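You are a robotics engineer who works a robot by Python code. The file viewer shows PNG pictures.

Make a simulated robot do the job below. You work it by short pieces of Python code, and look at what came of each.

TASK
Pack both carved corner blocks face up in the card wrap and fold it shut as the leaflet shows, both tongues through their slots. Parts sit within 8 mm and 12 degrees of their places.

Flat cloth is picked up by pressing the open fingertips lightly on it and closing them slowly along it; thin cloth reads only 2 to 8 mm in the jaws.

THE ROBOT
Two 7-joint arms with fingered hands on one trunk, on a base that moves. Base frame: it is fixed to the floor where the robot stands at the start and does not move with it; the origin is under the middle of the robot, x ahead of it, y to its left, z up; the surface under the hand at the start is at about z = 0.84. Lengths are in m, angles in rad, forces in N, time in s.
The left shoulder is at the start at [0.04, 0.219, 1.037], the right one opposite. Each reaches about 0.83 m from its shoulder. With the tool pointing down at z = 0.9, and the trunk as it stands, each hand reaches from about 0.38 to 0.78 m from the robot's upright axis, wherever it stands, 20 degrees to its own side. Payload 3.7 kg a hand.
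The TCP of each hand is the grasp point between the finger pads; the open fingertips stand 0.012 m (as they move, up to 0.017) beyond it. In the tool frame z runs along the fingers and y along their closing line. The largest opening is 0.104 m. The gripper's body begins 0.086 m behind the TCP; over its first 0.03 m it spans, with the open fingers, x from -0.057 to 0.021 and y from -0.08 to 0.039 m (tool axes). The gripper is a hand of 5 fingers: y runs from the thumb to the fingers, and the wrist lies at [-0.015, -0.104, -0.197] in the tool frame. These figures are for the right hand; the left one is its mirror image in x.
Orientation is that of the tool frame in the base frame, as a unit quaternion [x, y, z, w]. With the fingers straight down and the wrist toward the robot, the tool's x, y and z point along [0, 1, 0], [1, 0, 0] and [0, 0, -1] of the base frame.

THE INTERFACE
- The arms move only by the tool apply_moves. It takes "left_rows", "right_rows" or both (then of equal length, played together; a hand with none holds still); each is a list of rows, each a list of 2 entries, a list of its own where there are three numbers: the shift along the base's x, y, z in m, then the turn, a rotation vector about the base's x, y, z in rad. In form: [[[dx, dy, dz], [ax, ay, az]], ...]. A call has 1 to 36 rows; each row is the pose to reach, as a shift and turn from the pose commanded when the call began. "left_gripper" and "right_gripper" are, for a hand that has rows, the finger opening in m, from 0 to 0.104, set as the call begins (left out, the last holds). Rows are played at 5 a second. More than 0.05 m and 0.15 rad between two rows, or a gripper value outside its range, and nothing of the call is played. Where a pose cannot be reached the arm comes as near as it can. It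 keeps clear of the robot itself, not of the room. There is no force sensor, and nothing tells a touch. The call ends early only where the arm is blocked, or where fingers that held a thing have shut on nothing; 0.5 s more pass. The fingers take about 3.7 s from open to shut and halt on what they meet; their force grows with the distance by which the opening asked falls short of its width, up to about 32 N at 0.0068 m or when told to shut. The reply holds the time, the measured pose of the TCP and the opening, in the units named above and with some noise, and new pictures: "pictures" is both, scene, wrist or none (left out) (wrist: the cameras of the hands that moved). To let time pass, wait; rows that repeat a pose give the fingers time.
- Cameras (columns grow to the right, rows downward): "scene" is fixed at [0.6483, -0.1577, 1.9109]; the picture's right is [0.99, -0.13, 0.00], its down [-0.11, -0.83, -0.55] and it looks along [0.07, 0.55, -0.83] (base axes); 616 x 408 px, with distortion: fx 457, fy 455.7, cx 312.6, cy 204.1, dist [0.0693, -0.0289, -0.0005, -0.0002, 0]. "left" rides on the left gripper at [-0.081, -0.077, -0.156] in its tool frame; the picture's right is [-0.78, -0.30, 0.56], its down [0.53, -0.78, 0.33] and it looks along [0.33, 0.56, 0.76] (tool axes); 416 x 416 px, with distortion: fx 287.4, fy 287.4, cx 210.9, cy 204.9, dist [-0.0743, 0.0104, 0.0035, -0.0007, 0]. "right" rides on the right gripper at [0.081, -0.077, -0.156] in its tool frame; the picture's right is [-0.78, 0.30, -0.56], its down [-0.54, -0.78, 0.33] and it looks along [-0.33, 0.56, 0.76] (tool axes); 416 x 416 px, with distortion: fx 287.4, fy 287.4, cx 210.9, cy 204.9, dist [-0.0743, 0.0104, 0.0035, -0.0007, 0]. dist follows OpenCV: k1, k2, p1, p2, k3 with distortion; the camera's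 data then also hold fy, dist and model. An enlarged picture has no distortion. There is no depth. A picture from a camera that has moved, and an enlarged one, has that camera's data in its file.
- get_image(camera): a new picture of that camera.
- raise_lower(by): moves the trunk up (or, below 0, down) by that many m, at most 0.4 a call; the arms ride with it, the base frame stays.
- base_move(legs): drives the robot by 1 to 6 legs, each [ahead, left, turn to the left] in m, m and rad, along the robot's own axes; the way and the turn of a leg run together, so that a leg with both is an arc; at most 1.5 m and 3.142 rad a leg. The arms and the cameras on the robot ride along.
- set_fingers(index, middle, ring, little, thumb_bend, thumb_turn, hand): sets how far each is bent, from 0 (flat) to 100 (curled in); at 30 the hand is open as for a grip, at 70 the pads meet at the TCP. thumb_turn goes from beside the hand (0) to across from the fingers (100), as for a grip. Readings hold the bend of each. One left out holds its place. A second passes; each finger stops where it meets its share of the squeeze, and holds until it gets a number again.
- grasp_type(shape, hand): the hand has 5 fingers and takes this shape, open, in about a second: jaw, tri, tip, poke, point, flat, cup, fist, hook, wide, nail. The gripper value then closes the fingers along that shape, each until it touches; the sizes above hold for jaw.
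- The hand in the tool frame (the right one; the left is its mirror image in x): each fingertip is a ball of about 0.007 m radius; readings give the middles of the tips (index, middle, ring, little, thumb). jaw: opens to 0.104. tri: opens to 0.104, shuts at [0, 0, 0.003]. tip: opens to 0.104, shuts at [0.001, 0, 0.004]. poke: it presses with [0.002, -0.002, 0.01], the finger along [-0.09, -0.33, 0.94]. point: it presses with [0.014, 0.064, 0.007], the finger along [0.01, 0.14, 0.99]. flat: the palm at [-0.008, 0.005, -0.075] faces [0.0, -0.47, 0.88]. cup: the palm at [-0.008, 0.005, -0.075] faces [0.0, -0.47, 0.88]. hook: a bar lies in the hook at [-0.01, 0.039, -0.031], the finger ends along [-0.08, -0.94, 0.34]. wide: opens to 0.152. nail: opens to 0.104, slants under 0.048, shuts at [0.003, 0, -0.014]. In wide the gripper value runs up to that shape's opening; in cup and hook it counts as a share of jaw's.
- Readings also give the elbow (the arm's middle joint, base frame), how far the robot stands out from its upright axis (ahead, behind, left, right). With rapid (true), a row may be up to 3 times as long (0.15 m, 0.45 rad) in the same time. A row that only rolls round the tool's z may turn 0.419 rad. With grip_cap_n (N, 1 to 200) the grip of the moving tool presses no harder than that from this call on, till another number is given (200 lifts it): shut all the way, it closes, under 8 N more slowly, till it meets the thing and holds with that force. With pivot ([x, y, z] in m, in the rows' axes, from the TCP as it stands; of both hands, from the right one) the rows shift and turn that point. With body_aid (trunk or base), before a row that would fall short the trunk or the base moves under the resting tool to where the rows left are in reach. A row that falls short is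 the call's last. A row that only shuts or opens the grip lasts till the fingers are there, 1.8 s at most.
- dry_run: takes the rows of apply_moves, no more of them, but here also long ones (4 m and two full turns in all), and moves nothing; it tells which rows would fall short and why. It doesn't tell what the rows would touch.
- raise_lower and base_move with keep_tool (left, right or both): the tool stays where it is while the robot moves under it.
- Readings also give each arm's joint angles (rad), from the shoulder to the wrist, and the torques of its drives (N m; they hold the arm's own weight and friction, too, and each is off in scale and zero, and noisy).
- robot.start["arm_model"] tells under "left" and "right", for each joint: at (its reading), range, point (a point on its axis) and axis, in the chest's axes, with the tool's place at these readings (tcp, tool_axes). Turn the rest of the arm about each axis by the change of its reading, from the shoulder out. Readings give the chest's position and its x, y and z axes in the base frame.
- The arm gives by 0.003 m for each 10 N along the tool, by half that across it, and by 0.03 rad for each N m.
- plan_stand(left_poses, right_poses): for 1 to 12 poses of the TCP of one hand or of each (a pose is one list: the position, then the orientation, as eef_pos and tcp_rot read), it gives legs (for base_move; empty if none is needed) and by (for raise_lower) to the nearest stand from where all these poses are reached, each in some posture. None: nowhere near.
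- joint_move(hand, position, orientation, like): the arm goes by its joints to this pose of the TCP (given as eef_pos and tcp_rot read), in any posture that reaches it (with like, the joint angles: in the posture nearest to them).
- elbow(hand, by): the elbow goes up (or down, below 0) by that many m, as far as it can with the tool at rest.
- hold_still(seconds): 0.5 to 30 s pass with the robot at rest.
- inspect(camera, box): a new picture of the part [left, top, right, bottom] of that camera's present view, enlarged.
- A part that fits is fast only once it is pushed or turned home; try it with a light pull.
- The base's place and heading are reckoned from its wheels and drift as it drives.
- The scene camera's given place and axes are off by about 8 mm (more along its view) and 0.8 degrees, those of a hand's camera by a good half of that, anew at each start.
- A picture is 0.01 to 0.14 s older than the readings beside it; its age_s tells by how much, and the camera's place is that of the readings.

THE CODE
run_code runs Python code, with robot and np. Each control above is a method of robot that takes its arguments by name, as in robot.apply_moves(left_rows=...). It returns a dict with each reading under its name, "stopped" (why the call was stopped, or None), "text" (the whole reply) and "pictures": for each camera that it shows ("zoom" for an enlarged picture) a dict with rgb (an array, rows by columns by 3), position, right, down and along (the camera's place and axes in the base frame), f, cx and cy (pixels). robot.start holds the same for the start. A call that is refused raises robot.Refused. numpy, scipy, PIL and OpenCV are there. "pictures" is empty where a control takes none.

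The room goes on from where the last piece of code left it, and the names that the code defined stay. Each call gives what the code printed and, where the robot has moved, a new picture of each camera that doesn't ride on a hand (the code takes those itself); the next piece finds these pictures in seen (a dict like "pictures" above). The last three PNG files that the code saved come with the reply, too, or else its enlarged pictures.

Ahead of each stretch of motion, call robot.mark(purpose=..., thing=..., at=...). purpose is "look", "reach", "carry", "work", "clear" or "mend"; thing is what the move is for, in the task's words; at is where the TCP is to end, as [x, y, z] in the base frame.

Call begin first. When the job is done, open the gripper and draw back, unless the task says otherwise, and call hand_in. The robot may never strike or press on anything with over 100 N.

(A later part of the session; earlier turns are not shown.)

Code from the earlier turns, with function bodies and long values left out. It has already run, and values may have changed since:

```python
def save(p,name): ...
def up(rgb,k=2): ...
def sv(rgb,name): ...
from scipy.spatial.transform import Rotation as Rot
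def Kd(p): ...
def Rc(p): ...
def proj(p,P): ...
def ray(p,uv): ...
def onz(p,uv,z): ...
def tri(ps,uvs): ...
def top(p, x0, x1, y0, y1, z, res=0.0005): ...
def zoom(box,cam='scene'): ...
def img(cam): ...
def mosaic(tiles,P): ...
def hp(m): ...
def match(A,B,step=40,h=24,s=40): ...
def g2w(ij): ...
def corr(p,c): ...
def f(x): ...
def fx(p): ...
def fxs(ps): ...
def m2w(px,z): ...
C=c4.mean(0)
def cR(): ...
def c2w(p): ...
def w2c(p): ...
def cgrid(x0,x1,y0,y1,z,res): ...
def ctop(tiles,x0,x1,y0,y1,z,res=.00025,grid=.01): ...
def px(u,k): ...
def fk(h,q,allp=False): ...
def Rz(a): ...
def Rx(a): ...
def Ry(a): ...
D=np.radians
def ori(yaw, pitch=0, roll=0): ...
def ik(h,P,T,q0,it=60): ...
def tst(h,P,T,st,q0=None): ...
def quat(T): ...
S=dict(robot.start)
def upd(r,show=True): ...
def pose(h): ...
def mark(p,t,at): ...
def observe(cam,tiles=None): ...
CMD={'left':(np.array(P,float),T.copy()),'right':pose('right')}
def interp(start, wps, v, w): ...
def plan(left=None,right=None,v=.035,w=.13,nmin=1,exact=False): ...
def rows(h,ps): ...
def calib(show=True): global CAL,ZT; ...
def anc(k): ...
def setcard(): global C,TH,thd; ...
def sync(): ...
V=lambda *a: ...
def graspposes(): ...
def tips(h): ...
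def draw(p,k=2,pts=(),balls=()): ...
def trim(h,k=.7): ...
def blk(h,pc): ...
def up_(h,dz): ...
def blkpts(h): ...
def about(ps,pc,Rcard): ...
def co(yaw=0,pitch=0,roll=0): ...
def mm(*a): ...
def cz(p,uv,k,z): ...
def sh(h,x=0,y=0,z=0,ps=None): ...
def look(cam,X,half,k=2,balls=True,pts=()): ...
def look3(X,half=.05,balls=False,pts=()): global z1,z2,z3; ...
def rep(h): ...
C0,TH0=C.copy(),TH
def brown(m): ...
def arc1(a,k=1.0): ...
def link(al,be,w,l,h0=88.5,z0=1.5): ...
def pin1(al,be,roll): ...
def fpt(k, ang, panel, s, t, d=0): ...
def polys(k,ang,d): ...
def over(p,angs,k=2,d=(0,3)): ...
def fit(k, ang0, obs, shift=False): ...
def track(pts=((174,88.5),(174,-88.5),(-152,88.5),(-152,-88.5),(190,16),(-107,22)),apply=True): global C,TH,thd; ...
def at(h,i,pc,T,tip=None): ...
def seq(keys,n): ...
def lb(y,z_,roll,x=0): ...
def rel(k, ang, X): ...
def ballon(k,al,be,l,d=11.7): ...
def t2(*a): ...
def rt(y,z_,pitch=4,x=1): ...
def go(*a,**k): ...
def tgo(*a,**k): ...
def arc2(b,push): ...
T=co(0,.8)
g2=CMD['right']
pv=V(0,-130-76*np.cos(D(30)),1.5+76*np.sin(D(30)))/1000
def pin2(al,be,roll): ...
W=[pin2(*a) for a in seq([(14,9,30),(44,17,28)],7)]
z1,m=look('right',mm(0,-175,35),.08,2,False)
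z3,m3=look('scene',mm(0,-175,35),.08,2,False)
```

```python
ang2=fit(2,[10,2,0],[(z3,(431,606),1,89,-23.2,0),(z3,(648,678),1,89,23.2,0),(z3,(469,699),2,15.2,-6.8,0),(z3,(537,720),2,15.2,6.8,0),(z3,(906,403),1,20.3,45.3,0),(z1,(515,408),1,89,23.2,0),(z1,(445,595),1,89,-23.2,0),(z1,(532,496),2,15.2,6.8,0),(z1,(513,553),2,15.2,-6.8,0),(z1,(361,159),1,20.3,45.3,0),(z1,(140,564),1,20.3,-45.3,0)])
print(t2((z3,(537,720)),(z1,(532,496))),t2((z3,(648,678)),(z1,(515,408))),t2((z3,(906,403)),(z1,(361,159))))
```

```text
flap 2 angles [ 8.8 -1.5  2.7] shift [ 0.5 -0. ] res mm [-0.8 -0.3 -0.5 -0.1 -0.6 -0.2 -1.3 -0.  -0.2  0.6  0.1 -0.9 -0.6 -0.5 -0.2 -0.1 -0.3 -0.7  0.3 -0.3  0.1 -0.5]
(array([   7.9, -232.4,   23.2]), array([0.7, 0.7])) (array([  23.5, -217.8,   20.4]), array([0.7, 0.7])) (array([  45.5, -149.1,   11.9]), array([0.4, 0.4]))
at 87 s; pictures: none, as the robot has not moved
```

```python
def both(left,right,ld=0,rd=0,vl=.035,vr=.035,w=.13):
    a=plan(left=left,v=vl,w=w)['left']; b=plan(right=right,v=vr,w=w)['right']
    a=[CMD['left']]*ld+a; b=[CMD['right']]*rd+b; n=max(len(a),len(b))
    return dict(left=a+[a[-1]]*(n-len(a)),right=b+[b[-1]]*(n-len(b)),exact=True)
def spheres(h,P,T):
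    s=1 if h=='right' else -1
    L=[((0,.03,-.012),.012),((0,-.03,-.012),.012),((0,.055,-.035),.014),((0,-.052,-.04),.014),((-.012,.03,-.04),.022),((-.04,.025,-.04),.022),((0,.022,-.075),.024),((-.035,.02,-.075),.024),((0,-.045,-.085),.024),((-.015,-.02,-.1),.04),((-.015,-.065,-.145),.04),((-.015,-.104,-.197),.055),((.081,-.077,-.156),.03),((.045,-.075,-.155),.015)]
    return np.array([P+T@V(s*p[0],p[1],p[2]) for p,_ in L]),np.array([r for _,r in L])
def clear(pl):
    o=[]
    for a,b in zip(pl['left'],pl['right']):
        A,ra=spheres('left',*a);B,rb=spheres('right',*b); d=np.linalg.norm(A[:,None]-B,axis=2)-ra[:,None]-rb; o.append(round(d.min()*1000))
    print('hand-hand gap mm',o)
LT_=(-.3,0,-7)
L=[at('left',0,(0,25,135),co(0,0,-3),LT_),at('left',0,(1,6,45),co(0,0,-3),LT_),at('left',0,(1,6,22.5),co(0,0,-3),LT_)+(.008,)]
R=[(mm(0,-190,75),co(40,5,-8)),rt(-255,35,17),rt(-250,12,17)+(.012,),rt(-244,9.5,17)+(.006,),rt(-235.5,9.3,17)+(.005,)]
pl=both(L,R,ld=8); clear(pl); go(**pl,dry=True)
mark('reach','card wrap tongue of flap 2',R[-1][0])
tgo(**pl,rg=.046); rep('left'); rep('right')
z1,m=look('right',mm(0,-214,12),.045,2,False); sv(np.hstack([m,up(img('left')['rgb'])]),'a.png')
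```

```text
hand-hand gap mm [25, 48, 60, 77, 97, 119, 142, 165, 159, 155, 138, 125, 127, 127, 127, 133, 132, 129, 127]
19 rows: every row is in reach
left fingertips at the last pose, as now bent (base frame): [[0.542, 0.43, 0.861], [0.51, 0.457, 0.901], [0.514, 0.473, 0.908], [0.518, 0.483, 0.913], [0.476, 0.461, 0.861]]
right fingertips at the last pose, as now bent (base frame): [[0.433, 0.282, 0.864], [0.421, 0.235, 0.888], [0.433, 0.224, 0.895], [0.442, 0.217, 0.902], [0.404, 0.223, 0.844]]
left tool [[-0.3, 35.5, -6.3], [-0.4, -37.1, -7.0]] card [[38.0, 6.3, 25.1], [-34.6, 6.0, 25.8]] [52.0, 93.0, 95.0, 96.0, 38.0, 100.0] 0.0582 [ 7.48  3.85  3.64  0.94 -0.19  0.25  0.01]
right tool [[1.1, 30.1, -14.1], [1.0, -31.1, -14.2]] card [[2.9, -176.8, 27.6], [2.8, -235.4, 9.9]] [61.0, 93.0, 95.0, 96.0, 39.0, 100.0] 0.0451 [11.01 -0.04  5.73  1.11 -0.28 -0.68  0.19]
at 92 s; pictures: scene, a.png
```

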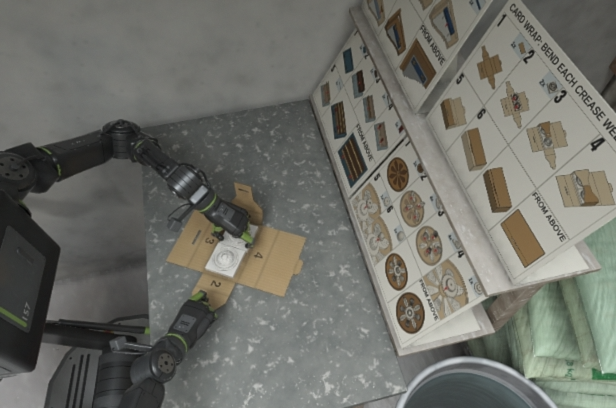

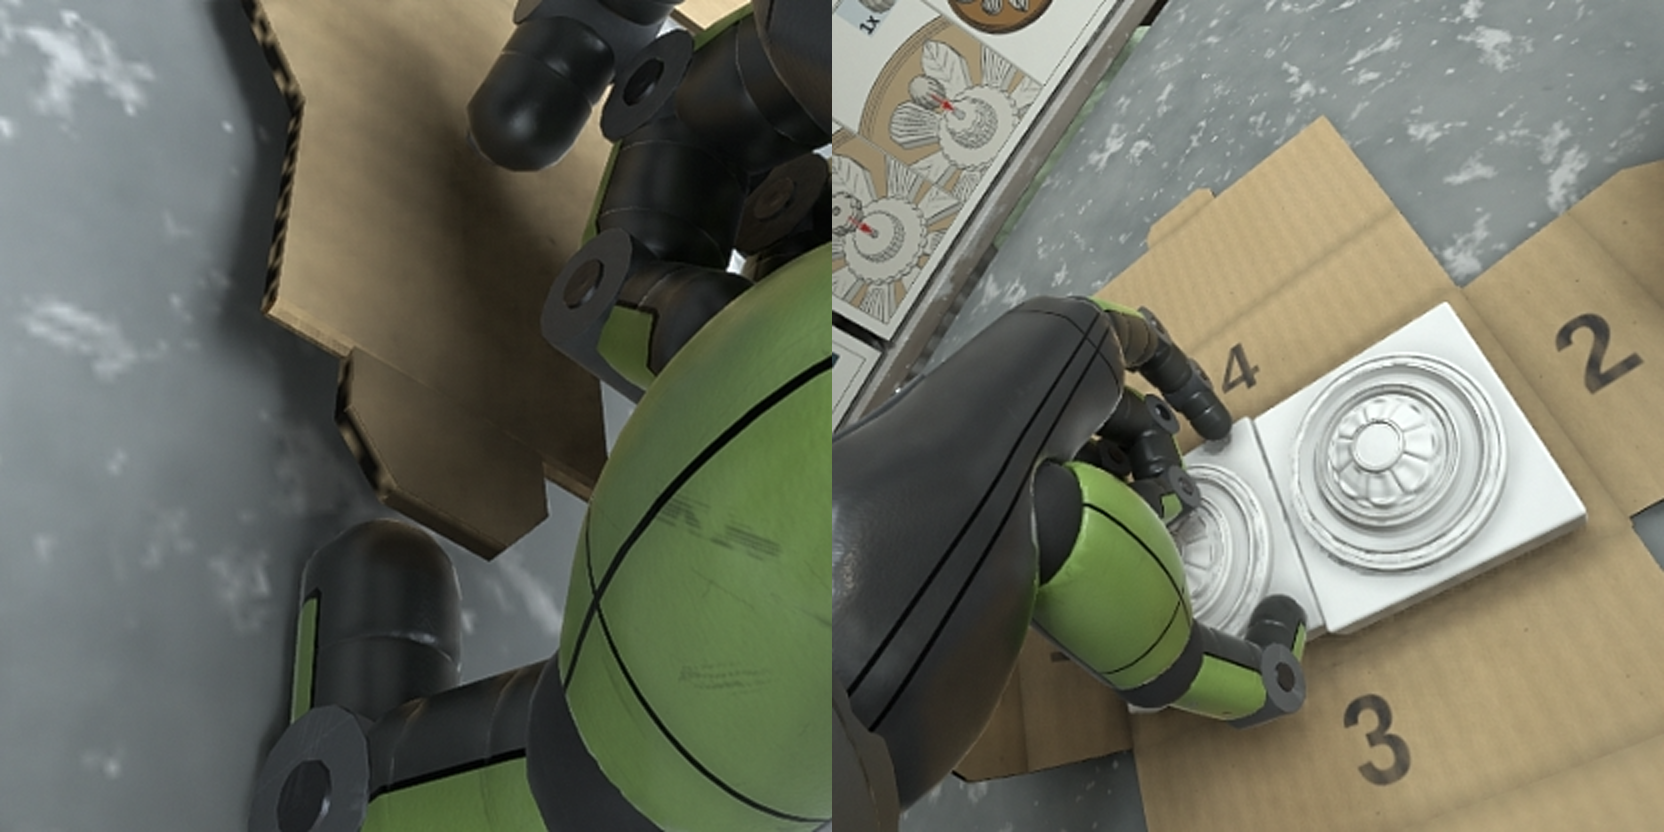

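```python
W=[rt(y,9.0,p,-1) for y,p in [(-233,16),(-232.3,13),(-232,10),(-232,7),(-231.5,4.5),(-231,2.8)]]
mark('work','card wrap tongue of flap 2',W[-1][0])
tgo(right=W,exact=True); rep('right'); track(apply=False)
z1,m=look('right',mm(0,-214,8),.04,2,False); sv(np.hstack([m,over(z1,{2:[0,0,75]})]),'a.png')
```

```text
right tool [[1.3, 28.2, -14.7], [0.8, -28.9, -14.7]] card [[0.0, -172.8, 13.5], [0.4, -229.8, 10.2]] [65.0, 96.0, 98.0, 99.0, 41.0, 100.0] 0.0427 [12.26 -1.    4.94  0.12 -0.03 -0.41  0.13]
  moves [[0.0, 0.4], [0.0, 0.0], [0.0, -8.4], [0.0, 0.0], [0.0, 0.4], [0.0, 0.0]]
card moved [-0.   0.1] mm 0.04 deg; n 5
at 94 s; pictures: scene, a.png
```

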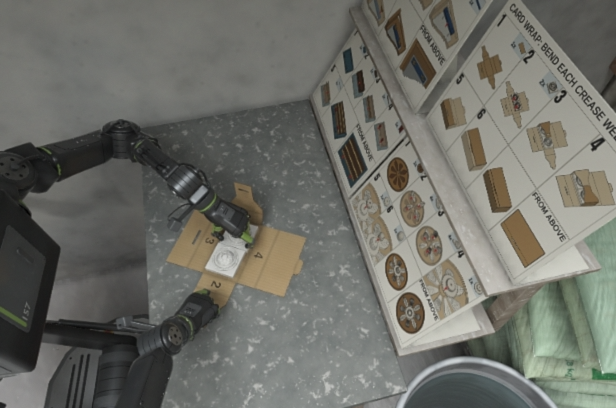

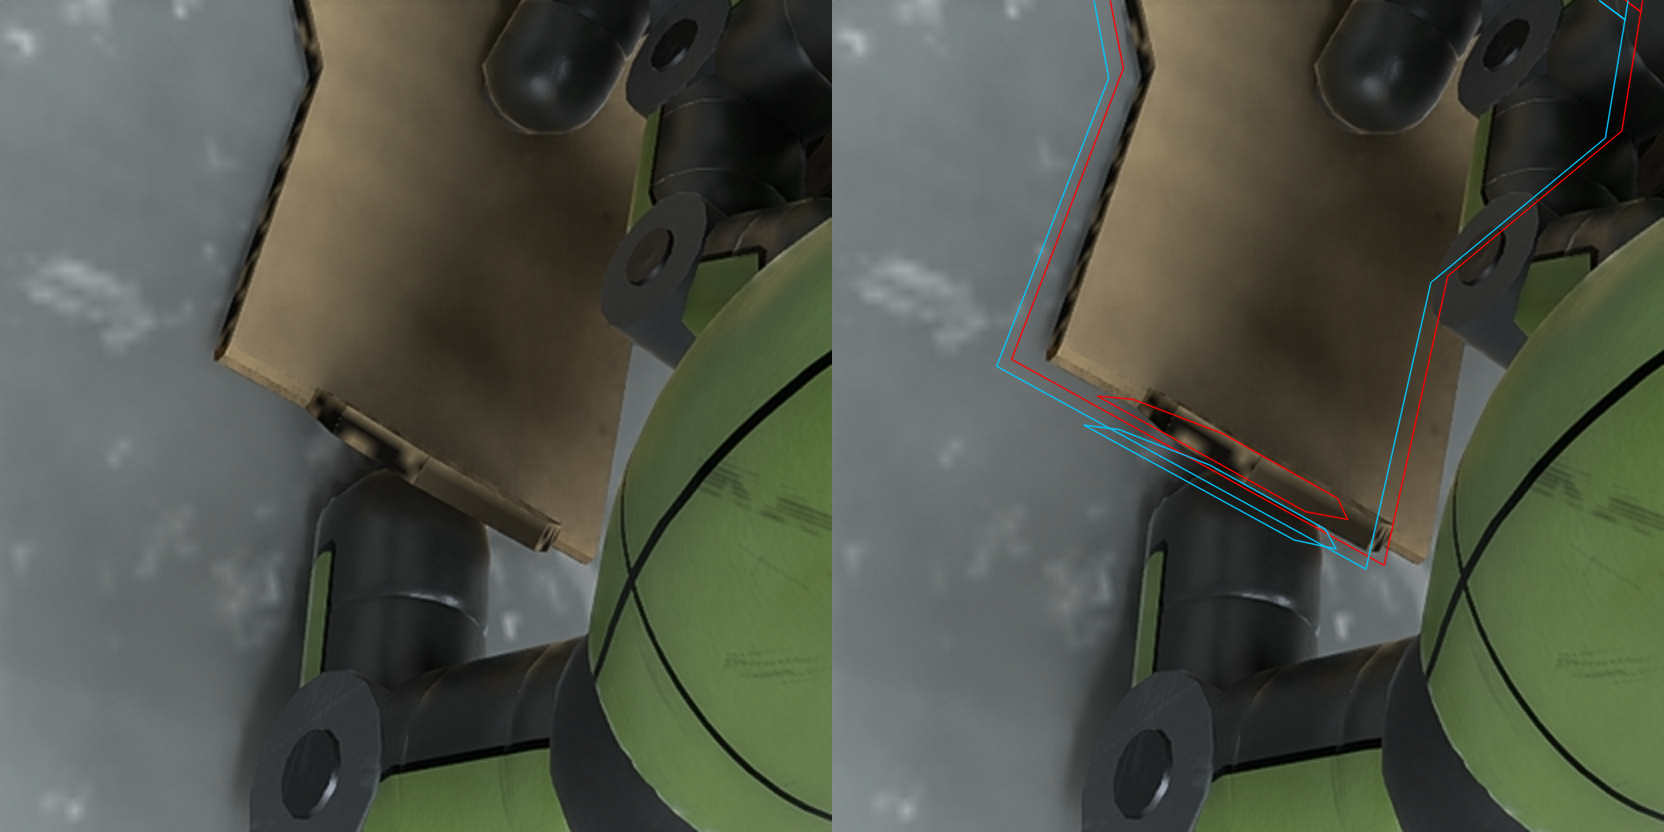

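```python
RTH=(.8,-28.9,-14.7)
W=[rt(y,z_,np.degrees(np.arcsin((10.8-z_)/57)),0) for y,z_ in [(-228.5,11),(-226,14),(-223,17),(-219.5,19),(-216,19),(-213.5,17.5),(-212,16)]]
tgo(right=W,exact=True); rep('right'); track(apply=False)
z1,m=look('right',mm(0,-210,8),.04,2,False); sv(np.hstack([m,over(z1,{2:[0,0,160]})]),'a.png')
```

```text
right tool [[2.2, 27.1, -14.0], [0.6, -28.9, -15.2]] card [[-0.6, -156.4, 10.5], [0.8, -212.0, 16.8]] [65.0, 94.0, 96.0, 97.0, 41.0, 100.0] 0.0421 [12.45  0.    5.53 -0.33 -0.22 -0.53  0.19]
  moves [[0.0, 0.4], [0.0, 0.0], [0.0, -8.0], [0.0, 0.0], [0.0, 0.4], [0.0, 0.0]]
card moved [-0.   0.1] mm 0.04 deg; n 5
at 96 s; pictures: scene, a.png
```

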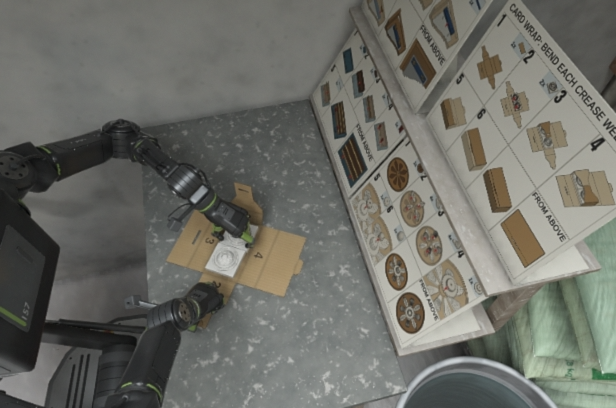

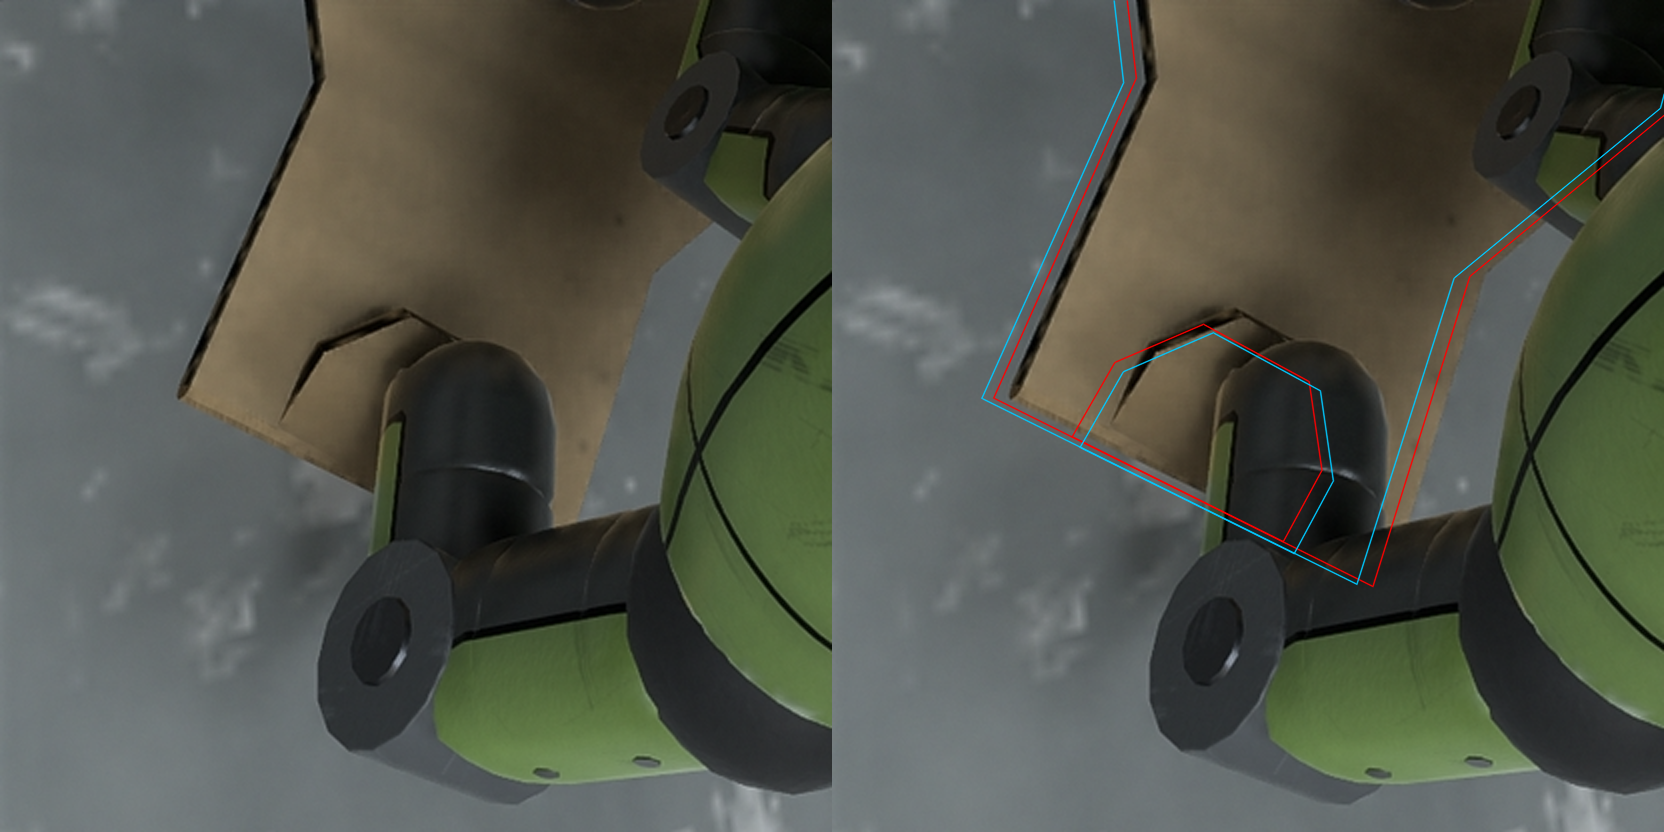

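```python
mark('reach','card wrap flap 2',rt(-233,17,35)[0])
tgo(right=[rt(-216,24,0,0)+(.006,),rt(-228,28,15,0)+(.008,),rt(-235,17,35,0)],rg=.046); rep('right')
z1,m=look('right',mm(0,-205,20),.05,2,False); z3,m3=look('scene',mm(0,-205,20),.05,2,False); sv(np.hstack([m,over(z1,{2:[7,0,95]})]),'a.png'); sv(m3,'b.png')
```

```text
right tool [[1.1, 30.9, -14.0], [1.6, -31.2, -15.1]] card [[0.5, -186.0, 51.8], [-0.1, -237.6, 17.2]] [61.0, 93.0, 95.0, 96.0, 39.0, 100.0] 0.0462 [ 9.14  2.64  5.03  2.76 -0.06 -0.71  0.16]
at 98 s; pictures: scene, a.png, b.png
```

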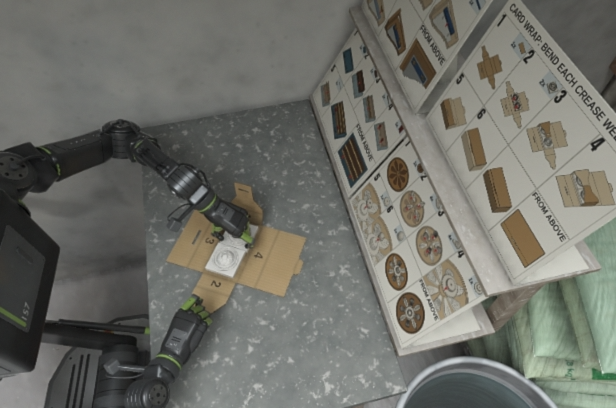

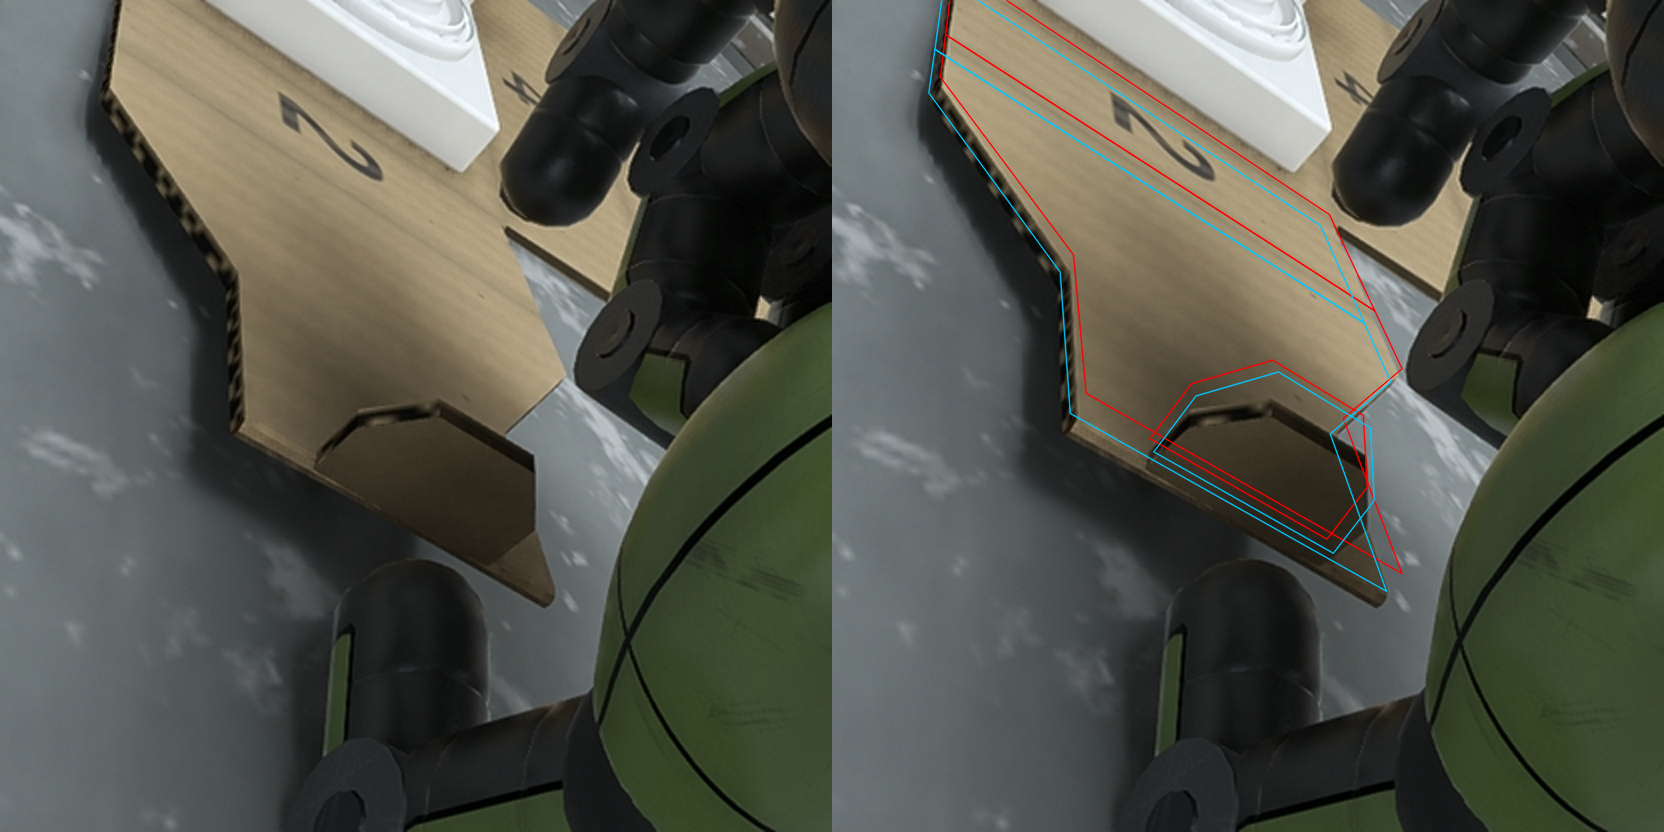

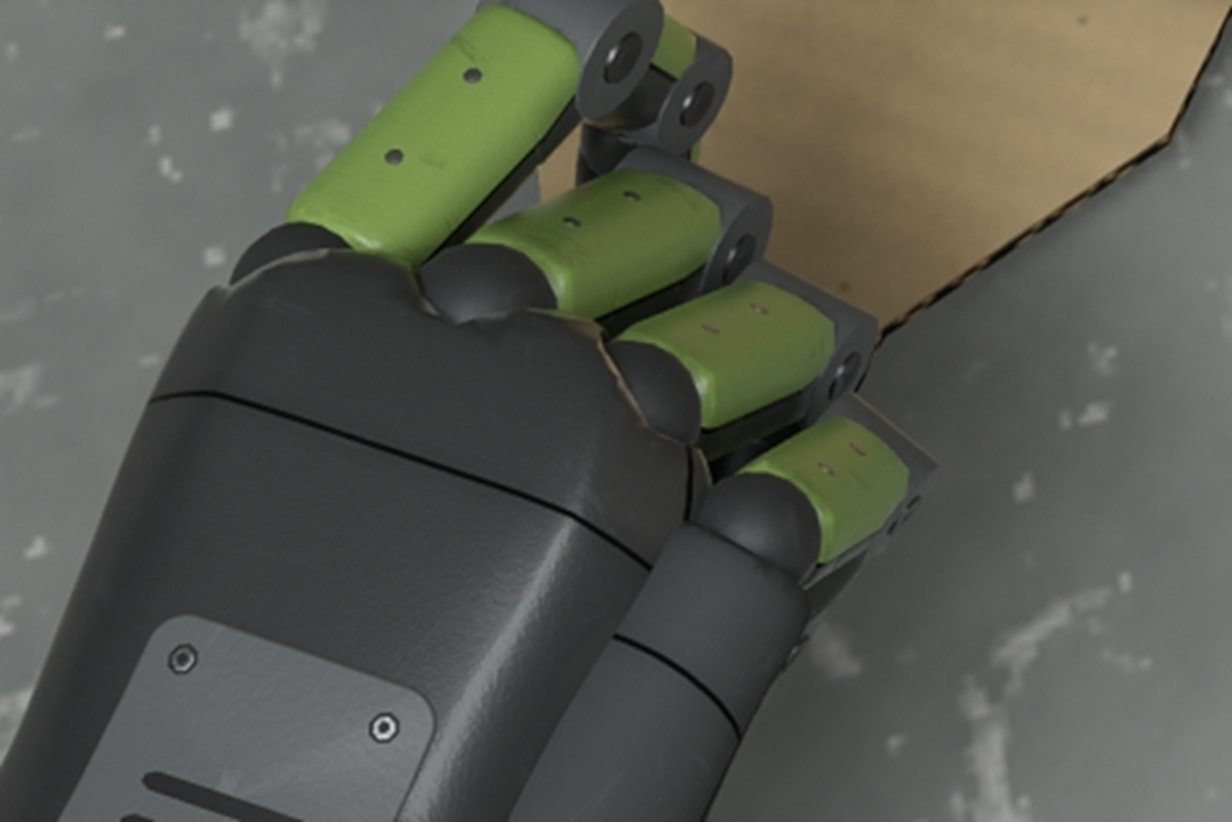

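```python
ang2=fit(2,[7,0,85],[(z1,(231,433),1,89,-23.2,3),(z1,(545,608),1,89,23.2,3),(z1,(437,415),2,15.2,-6.8,3),(z1,(535,470),2,15.2,6.8,3),(z1,(360,424),2,8,-13.1,3),(z1,(536,530),2,8,13.1,3),(z1,(565,379),1,20.3,45.3,0),(z1,(111,90),1,20.3,-45.3,0),(z1,(238,272),1,54.5,-23.2,0),(z3,(1165,138),1,20.3,45.3,0),(z3,(880,334),1,54.5,23.2,0)])
print(fpt(2,ang2,2,0,0,1.5))
sv(over(z1,{2:ang2},3),'a.png')
```

```text
flap 2 angles [ 5.1  1.2 80.7] shift [ 0.7 -0. ] res mm [-0.1 -0.1  0.1 -0.1  0.4 -0.2 -0.1 -0.1 -0.5  0.4 -0.1  0.2  0.3 -0.3 -0.7 -0.3 -0.2 -0.4  0.1  0.8  0.2 -0.3]
[   0.     -218.2933   15.0039]
at 98 s; pictures: a.png
```

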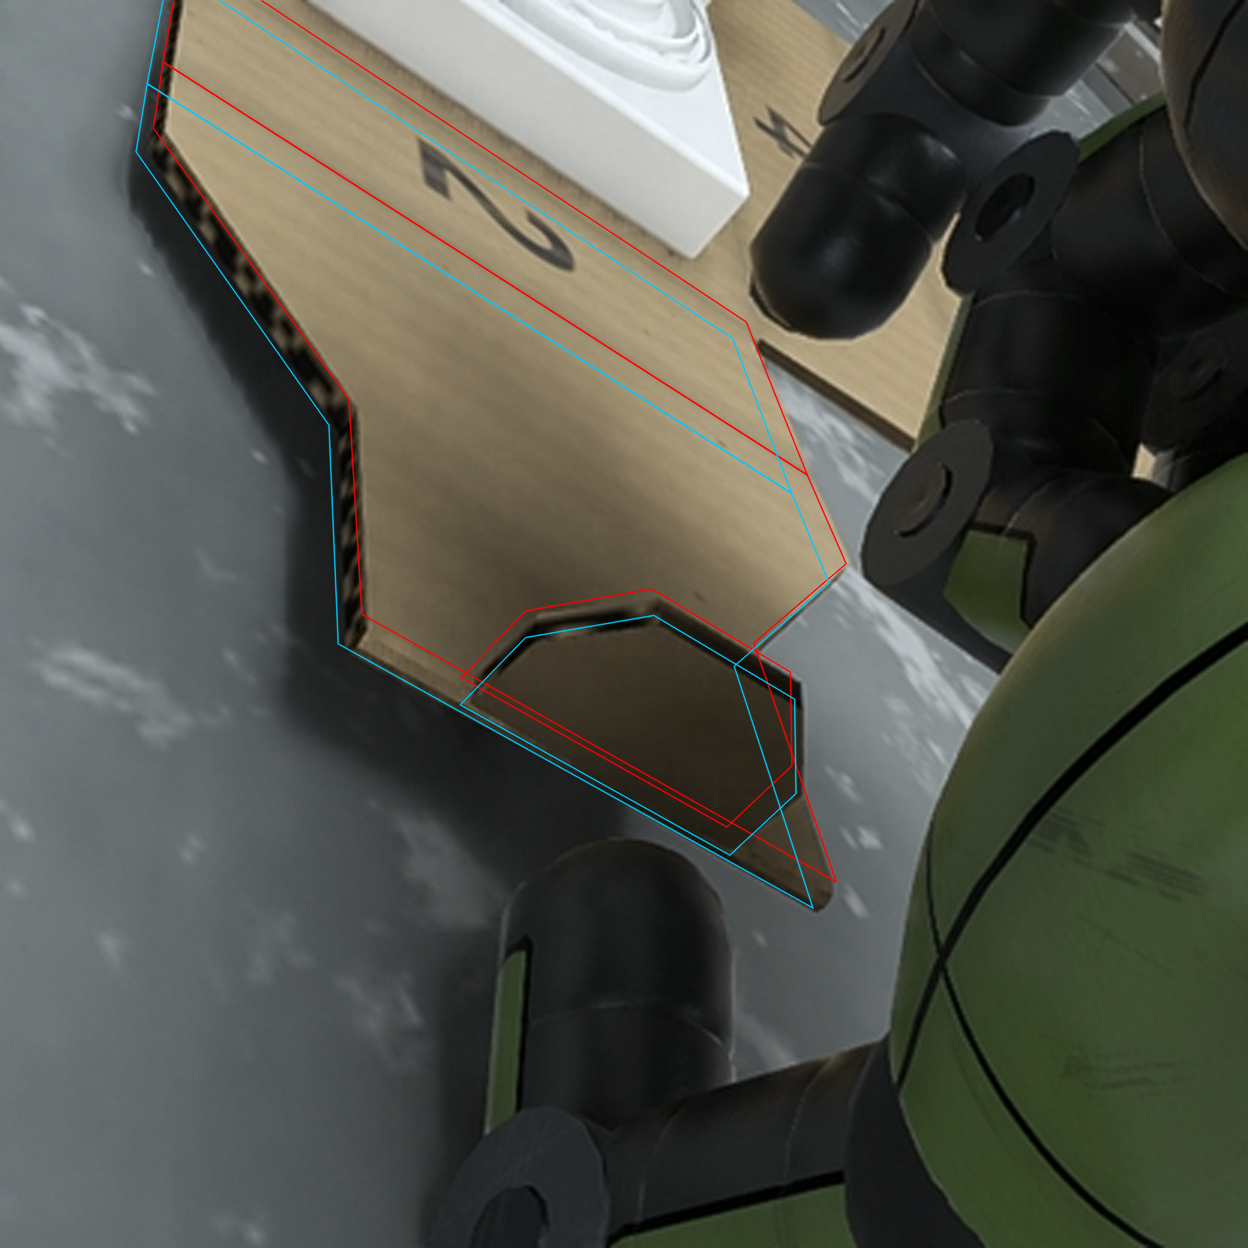

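```python
RTH=(1.3,-31.2,-14.5)
W=[rt(y,z_,35,.5) for y,z_ in [(-233,27),(-227,36),(-223.5,36),(-223.5,30),(-223,24),(-219,22.5),(-215,20.5),(-211.5,17),(-209.5,13),(-209,9.8)]]
mark('work','card wrap tongue of flap 2',W[-1][0])
tgo(right=W,exact=True); rep('right')
z1,m=look('right',mm(0,-205,8),.04,2,False); sv(np.hstack([m,over(z1,{2:[0,0,178]})]),'a.png')
```

```text
err right [-1.1 -0.9  3.8] 0.007
right tool [[1.1, 30.9, -14.0], [1.5, -29.9, -15.0]] card [[0.0, -158.9, 48.7], [-0.3, -209.6, 15.0]] [61.0, 93.0, 95.0, 96.0, 40.0, 100.0] 0.0458 [ 7.7   3.25  2.67  0.48 -0.13 -0.03 -0.04]
at 100 s; pictures: scene, a.png
```

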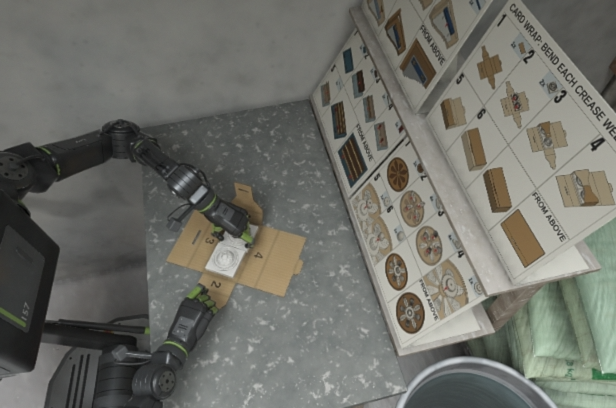

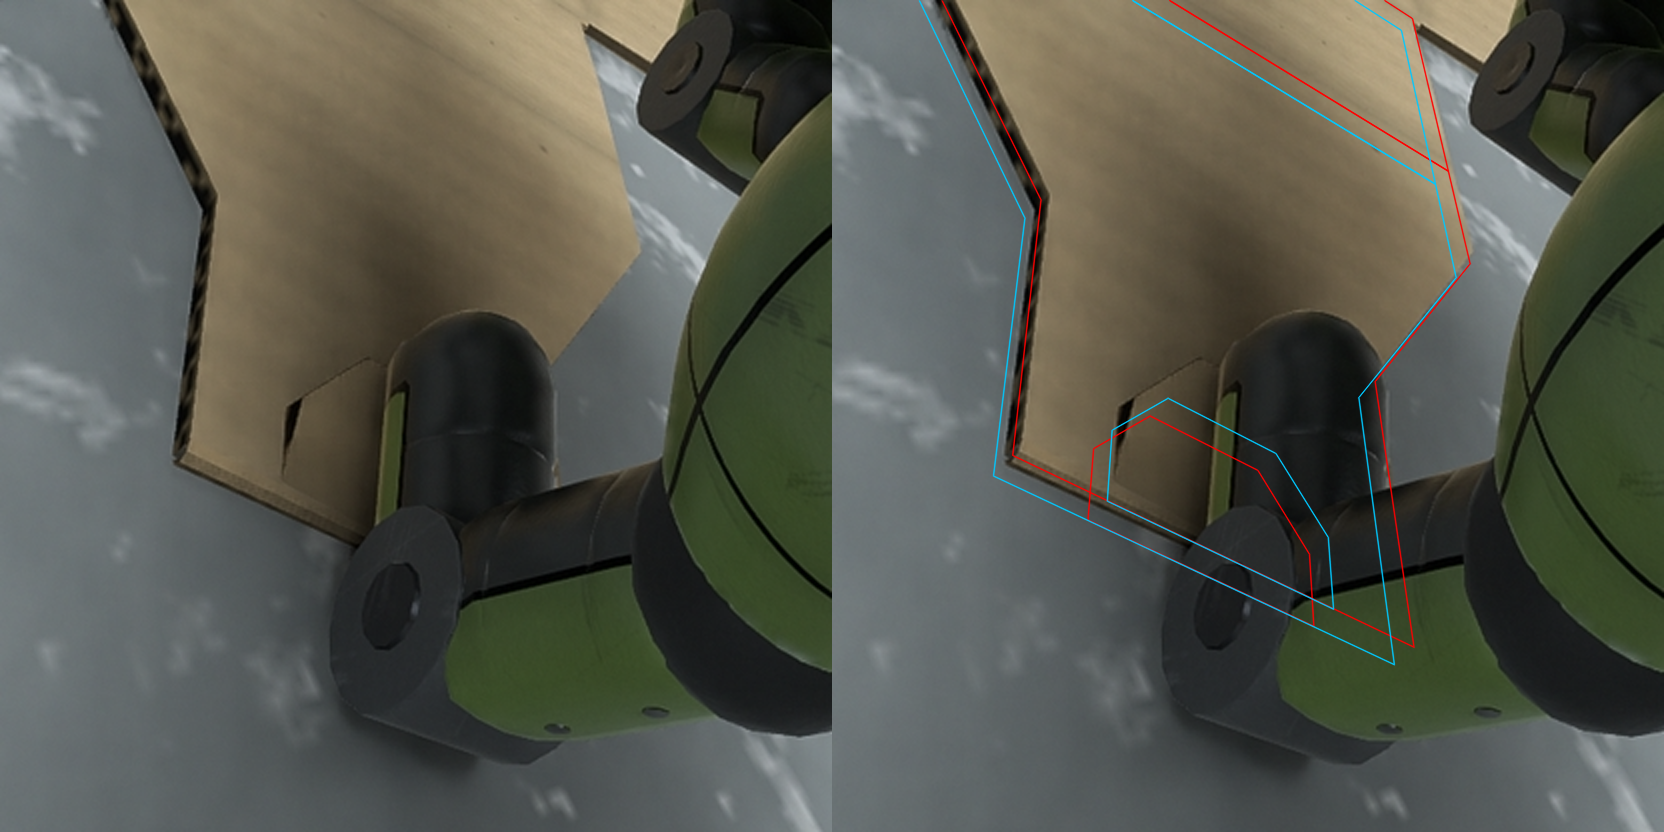

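```python
W=[rt(y,z_,35,.5) for y,z_ in [(-210,18),(-216,27),(-224,34),(-232,30),(-233,21),(-232,14)]]
mark('reach','card wrap flap 2',W[-1][0])
tgo(right=W,exact=True); rep('right'); track()
z1,m=look('right',mm(0,-205,15),.05,2,False); sv(np.hstack([m,over(z1,{2:ang2})]),'a.png')
```

```text
right tool [[1.1, 30.9, -14.0], [1.2, -31.7, -14.5]] card [[1.5, -181.1, 51.5], [1.3, -232.6, 15.9]] [61.0, 93.0, 95.0, 96.0, 39.0, 100.0] 0.0461 [ 8.59  2.69  4.59  1.9  -0.07 -0.65  0.03]
  moves [[0.0, 0.4], [0.0, 0.0], [0.0, -8.8], [-10.8, 6.0], [0.0, 0.4], [0.0, 0.0]]
card moved [0.  0.1] mm 0.04 deg; n 4
at 102 s; pictures: scene, a.png
```

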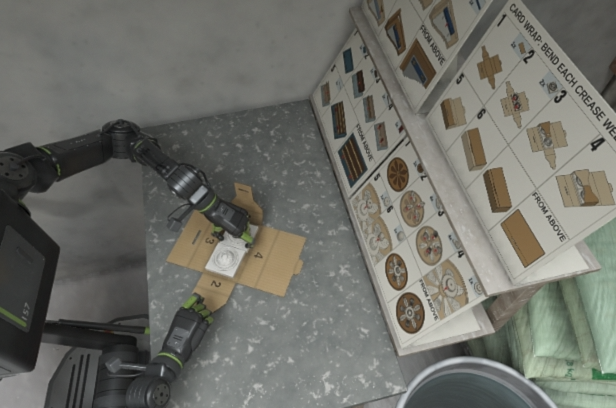

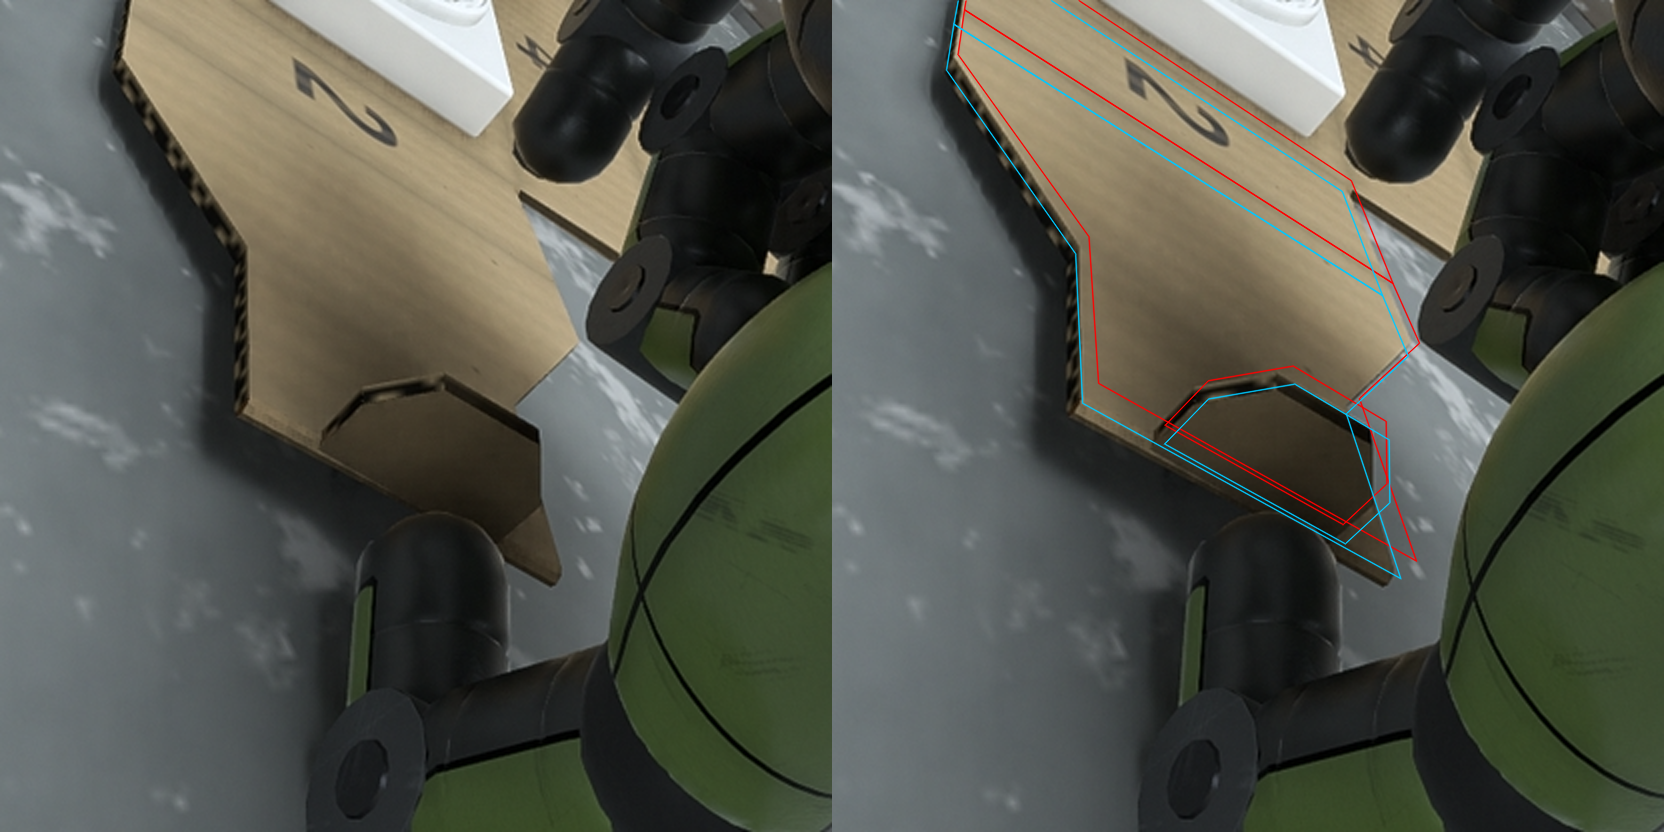

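```python
def intool(h,p,uv,x):
    P,T=pose(h); q=fx(p); o=(q['position']-P)@T; v=ray(q,[px(uv,2)])[0]@T; X=o+v*(x/1000-o[0])/v[0]; return np.round(X*1000,1),np.round(w2c(P+T@X)*1000,1)
print('thumb IP',intool('right',z1,(360,780),10))
print('index DIP',intool('right',z1,(683,97),9))
print('middle DIP',intool('right',z1,(630,292),-3))
print(t2((z1,(360,780)),(z1,(360,781)))[0]*0)
sv(np.hstack([draw(img('right'),2,balls=tips('right')),up(img('left')['rgb'])]),'a.png')
ang2=fit(2,[5,0,85],[(z1,(236,413),1,89,-23.2,3),(z1,(553,587),1,89,23.2,3),(z1,(442,389),2,15.2,-6.8,3),(z1,(540,445),2,15.2,6.8,3),(z1,(364,399),2,8,-13.1,3),(z1,(542,505),2,8,13.1,3),(z1,(578,345),1,20.3,45.3,0),(z1,(124,62),1,20.3,-45.3,0),(z1,(247,246),1,54.5,-23.2,0)])
```

```text
thumb IP (array([ 10., -55., -25.]), array([  -7.7, -257.8,   11.1]))
index DIP (array([  9. ,  15.2, -45.9]), array([  -6.6, -212.4,   68.5]))
middle DIP (array([ -3. ,   2.5, -27.9]), array([   5.4, -212.5,   46.5]))
[-0. -0.  0.]
flap 2 angles [ 3.5  2.1 86.6] shift [-0.2  0.5] res mm [ 0.   0.1  0.1  0.1  0.5 -0.3  0.1 -0.4 -0.2  0.7  0.   0.3  0.4  0.3 -0.7 -0.4 -0.  -0.2]
at 102 s; pictures: a.png
```

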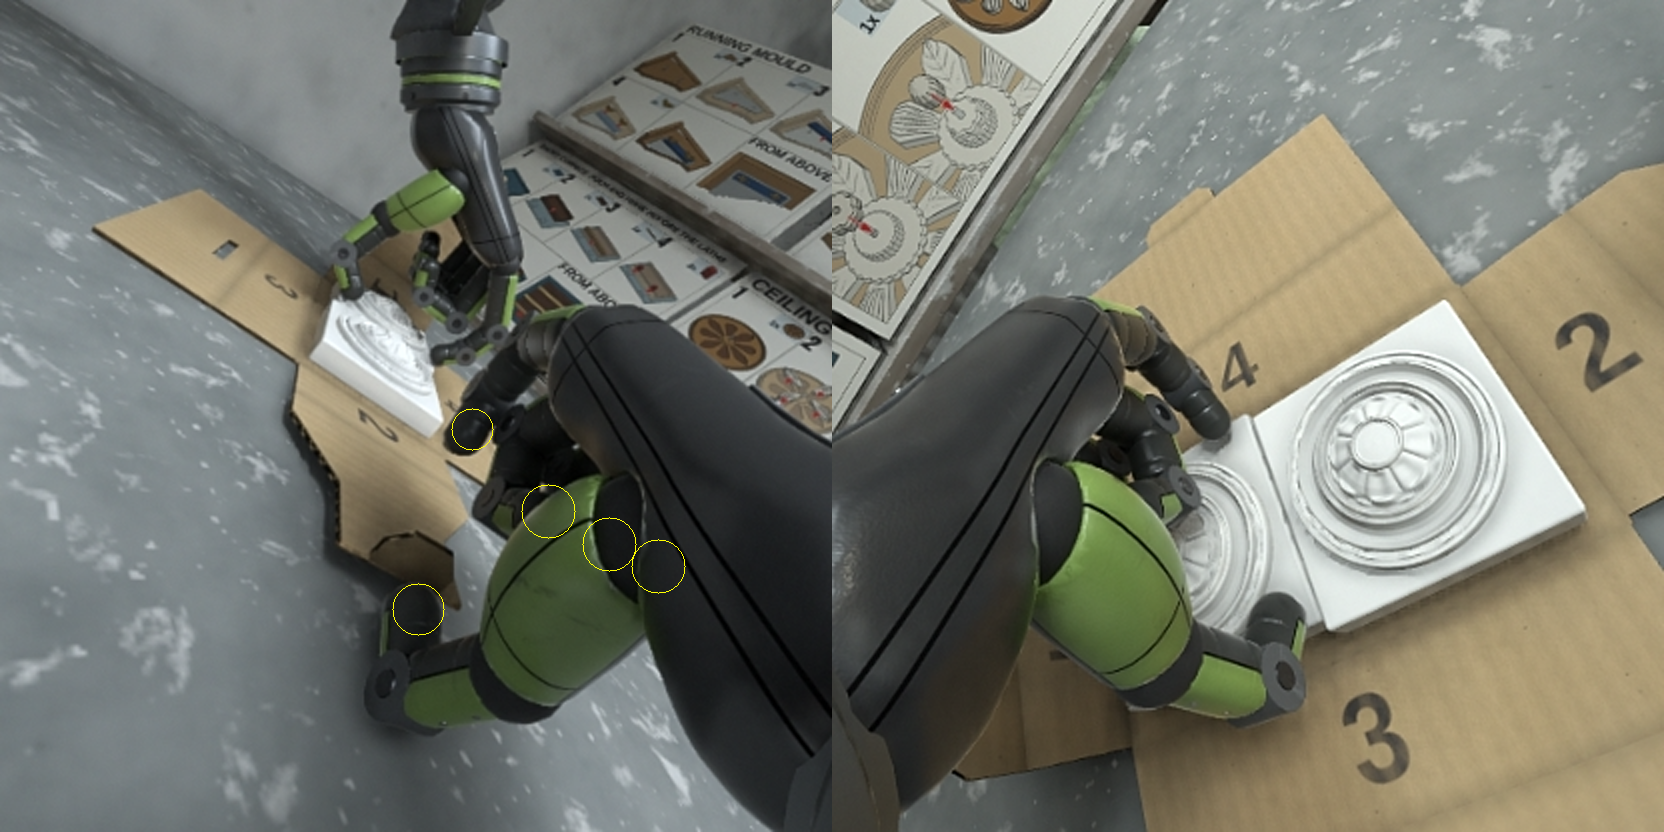

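```python
RTH=(1.2,-31.5,-14.5)
def end2(al,be,eps,pitch,r_=9.3):
    X=fpt(2,[al,be,0],2,0,0,1.5); return rt(X[1]-r_*np.cos(D(eps)),X[2]+r_*np.sin(D(eps)),pitch,0)
W0=plan(right=[rt(-232,11.5,15,0)])['right']
K=[(4,2,-8,15),(6,8,-8,15),(10,18,-6,15),(13,27,-4,15),(15,36,-2,15),(16,46,0,15),(17,56,2,15),(18,66,4,15),(18,76,6,15),(18,85,8,15)]
W=W0+[end2(*k) for k in K]
clear(dict(left=[CMD['left']]*30,right=W+[rt(-102,80,22),rt(-100,60,28),rt(-100,30,28)]))
mark('work','card wrap flap 2',W[-1][0])
tgo(right=W[:-4],exact=True); rep('right'); track(apply=False)
z1,m=look('right',mm(0,-160,45),.075,2,False); sv(np.hstack([over(z1,{2:[16,46,87]}),up(img('left')['rgb'])]),'a.png')
```

```text
hand-hand gap mm [119, 121, 122, 119, 110, 91, 75, 61, 50, 42, 35, 28, 20, 8, 9, 10]
right tool [[1.1, 30.9, -14.0], [0.9, -29.5, -15.1]] card [[0.8, -120.2, 108.7], [0.7, -178.9, 94.5]] [61.0, 93.0, 95.0, 96.0, 40.0, 100.0] 0.0454 [11.64 -0.51  6.22  0.06 -0.37 -1.07  0.2 ]
  moves [[0.4, 0.4], [0.0, 0.0], [0.4, -8.4], [0.0, 0.8], [0.4, 0.0], [0.0, 0.8]]
card moved [0.2 0.5] mm -0.12 deg; n 5
at 104 s; pictures: scene, a.png
```

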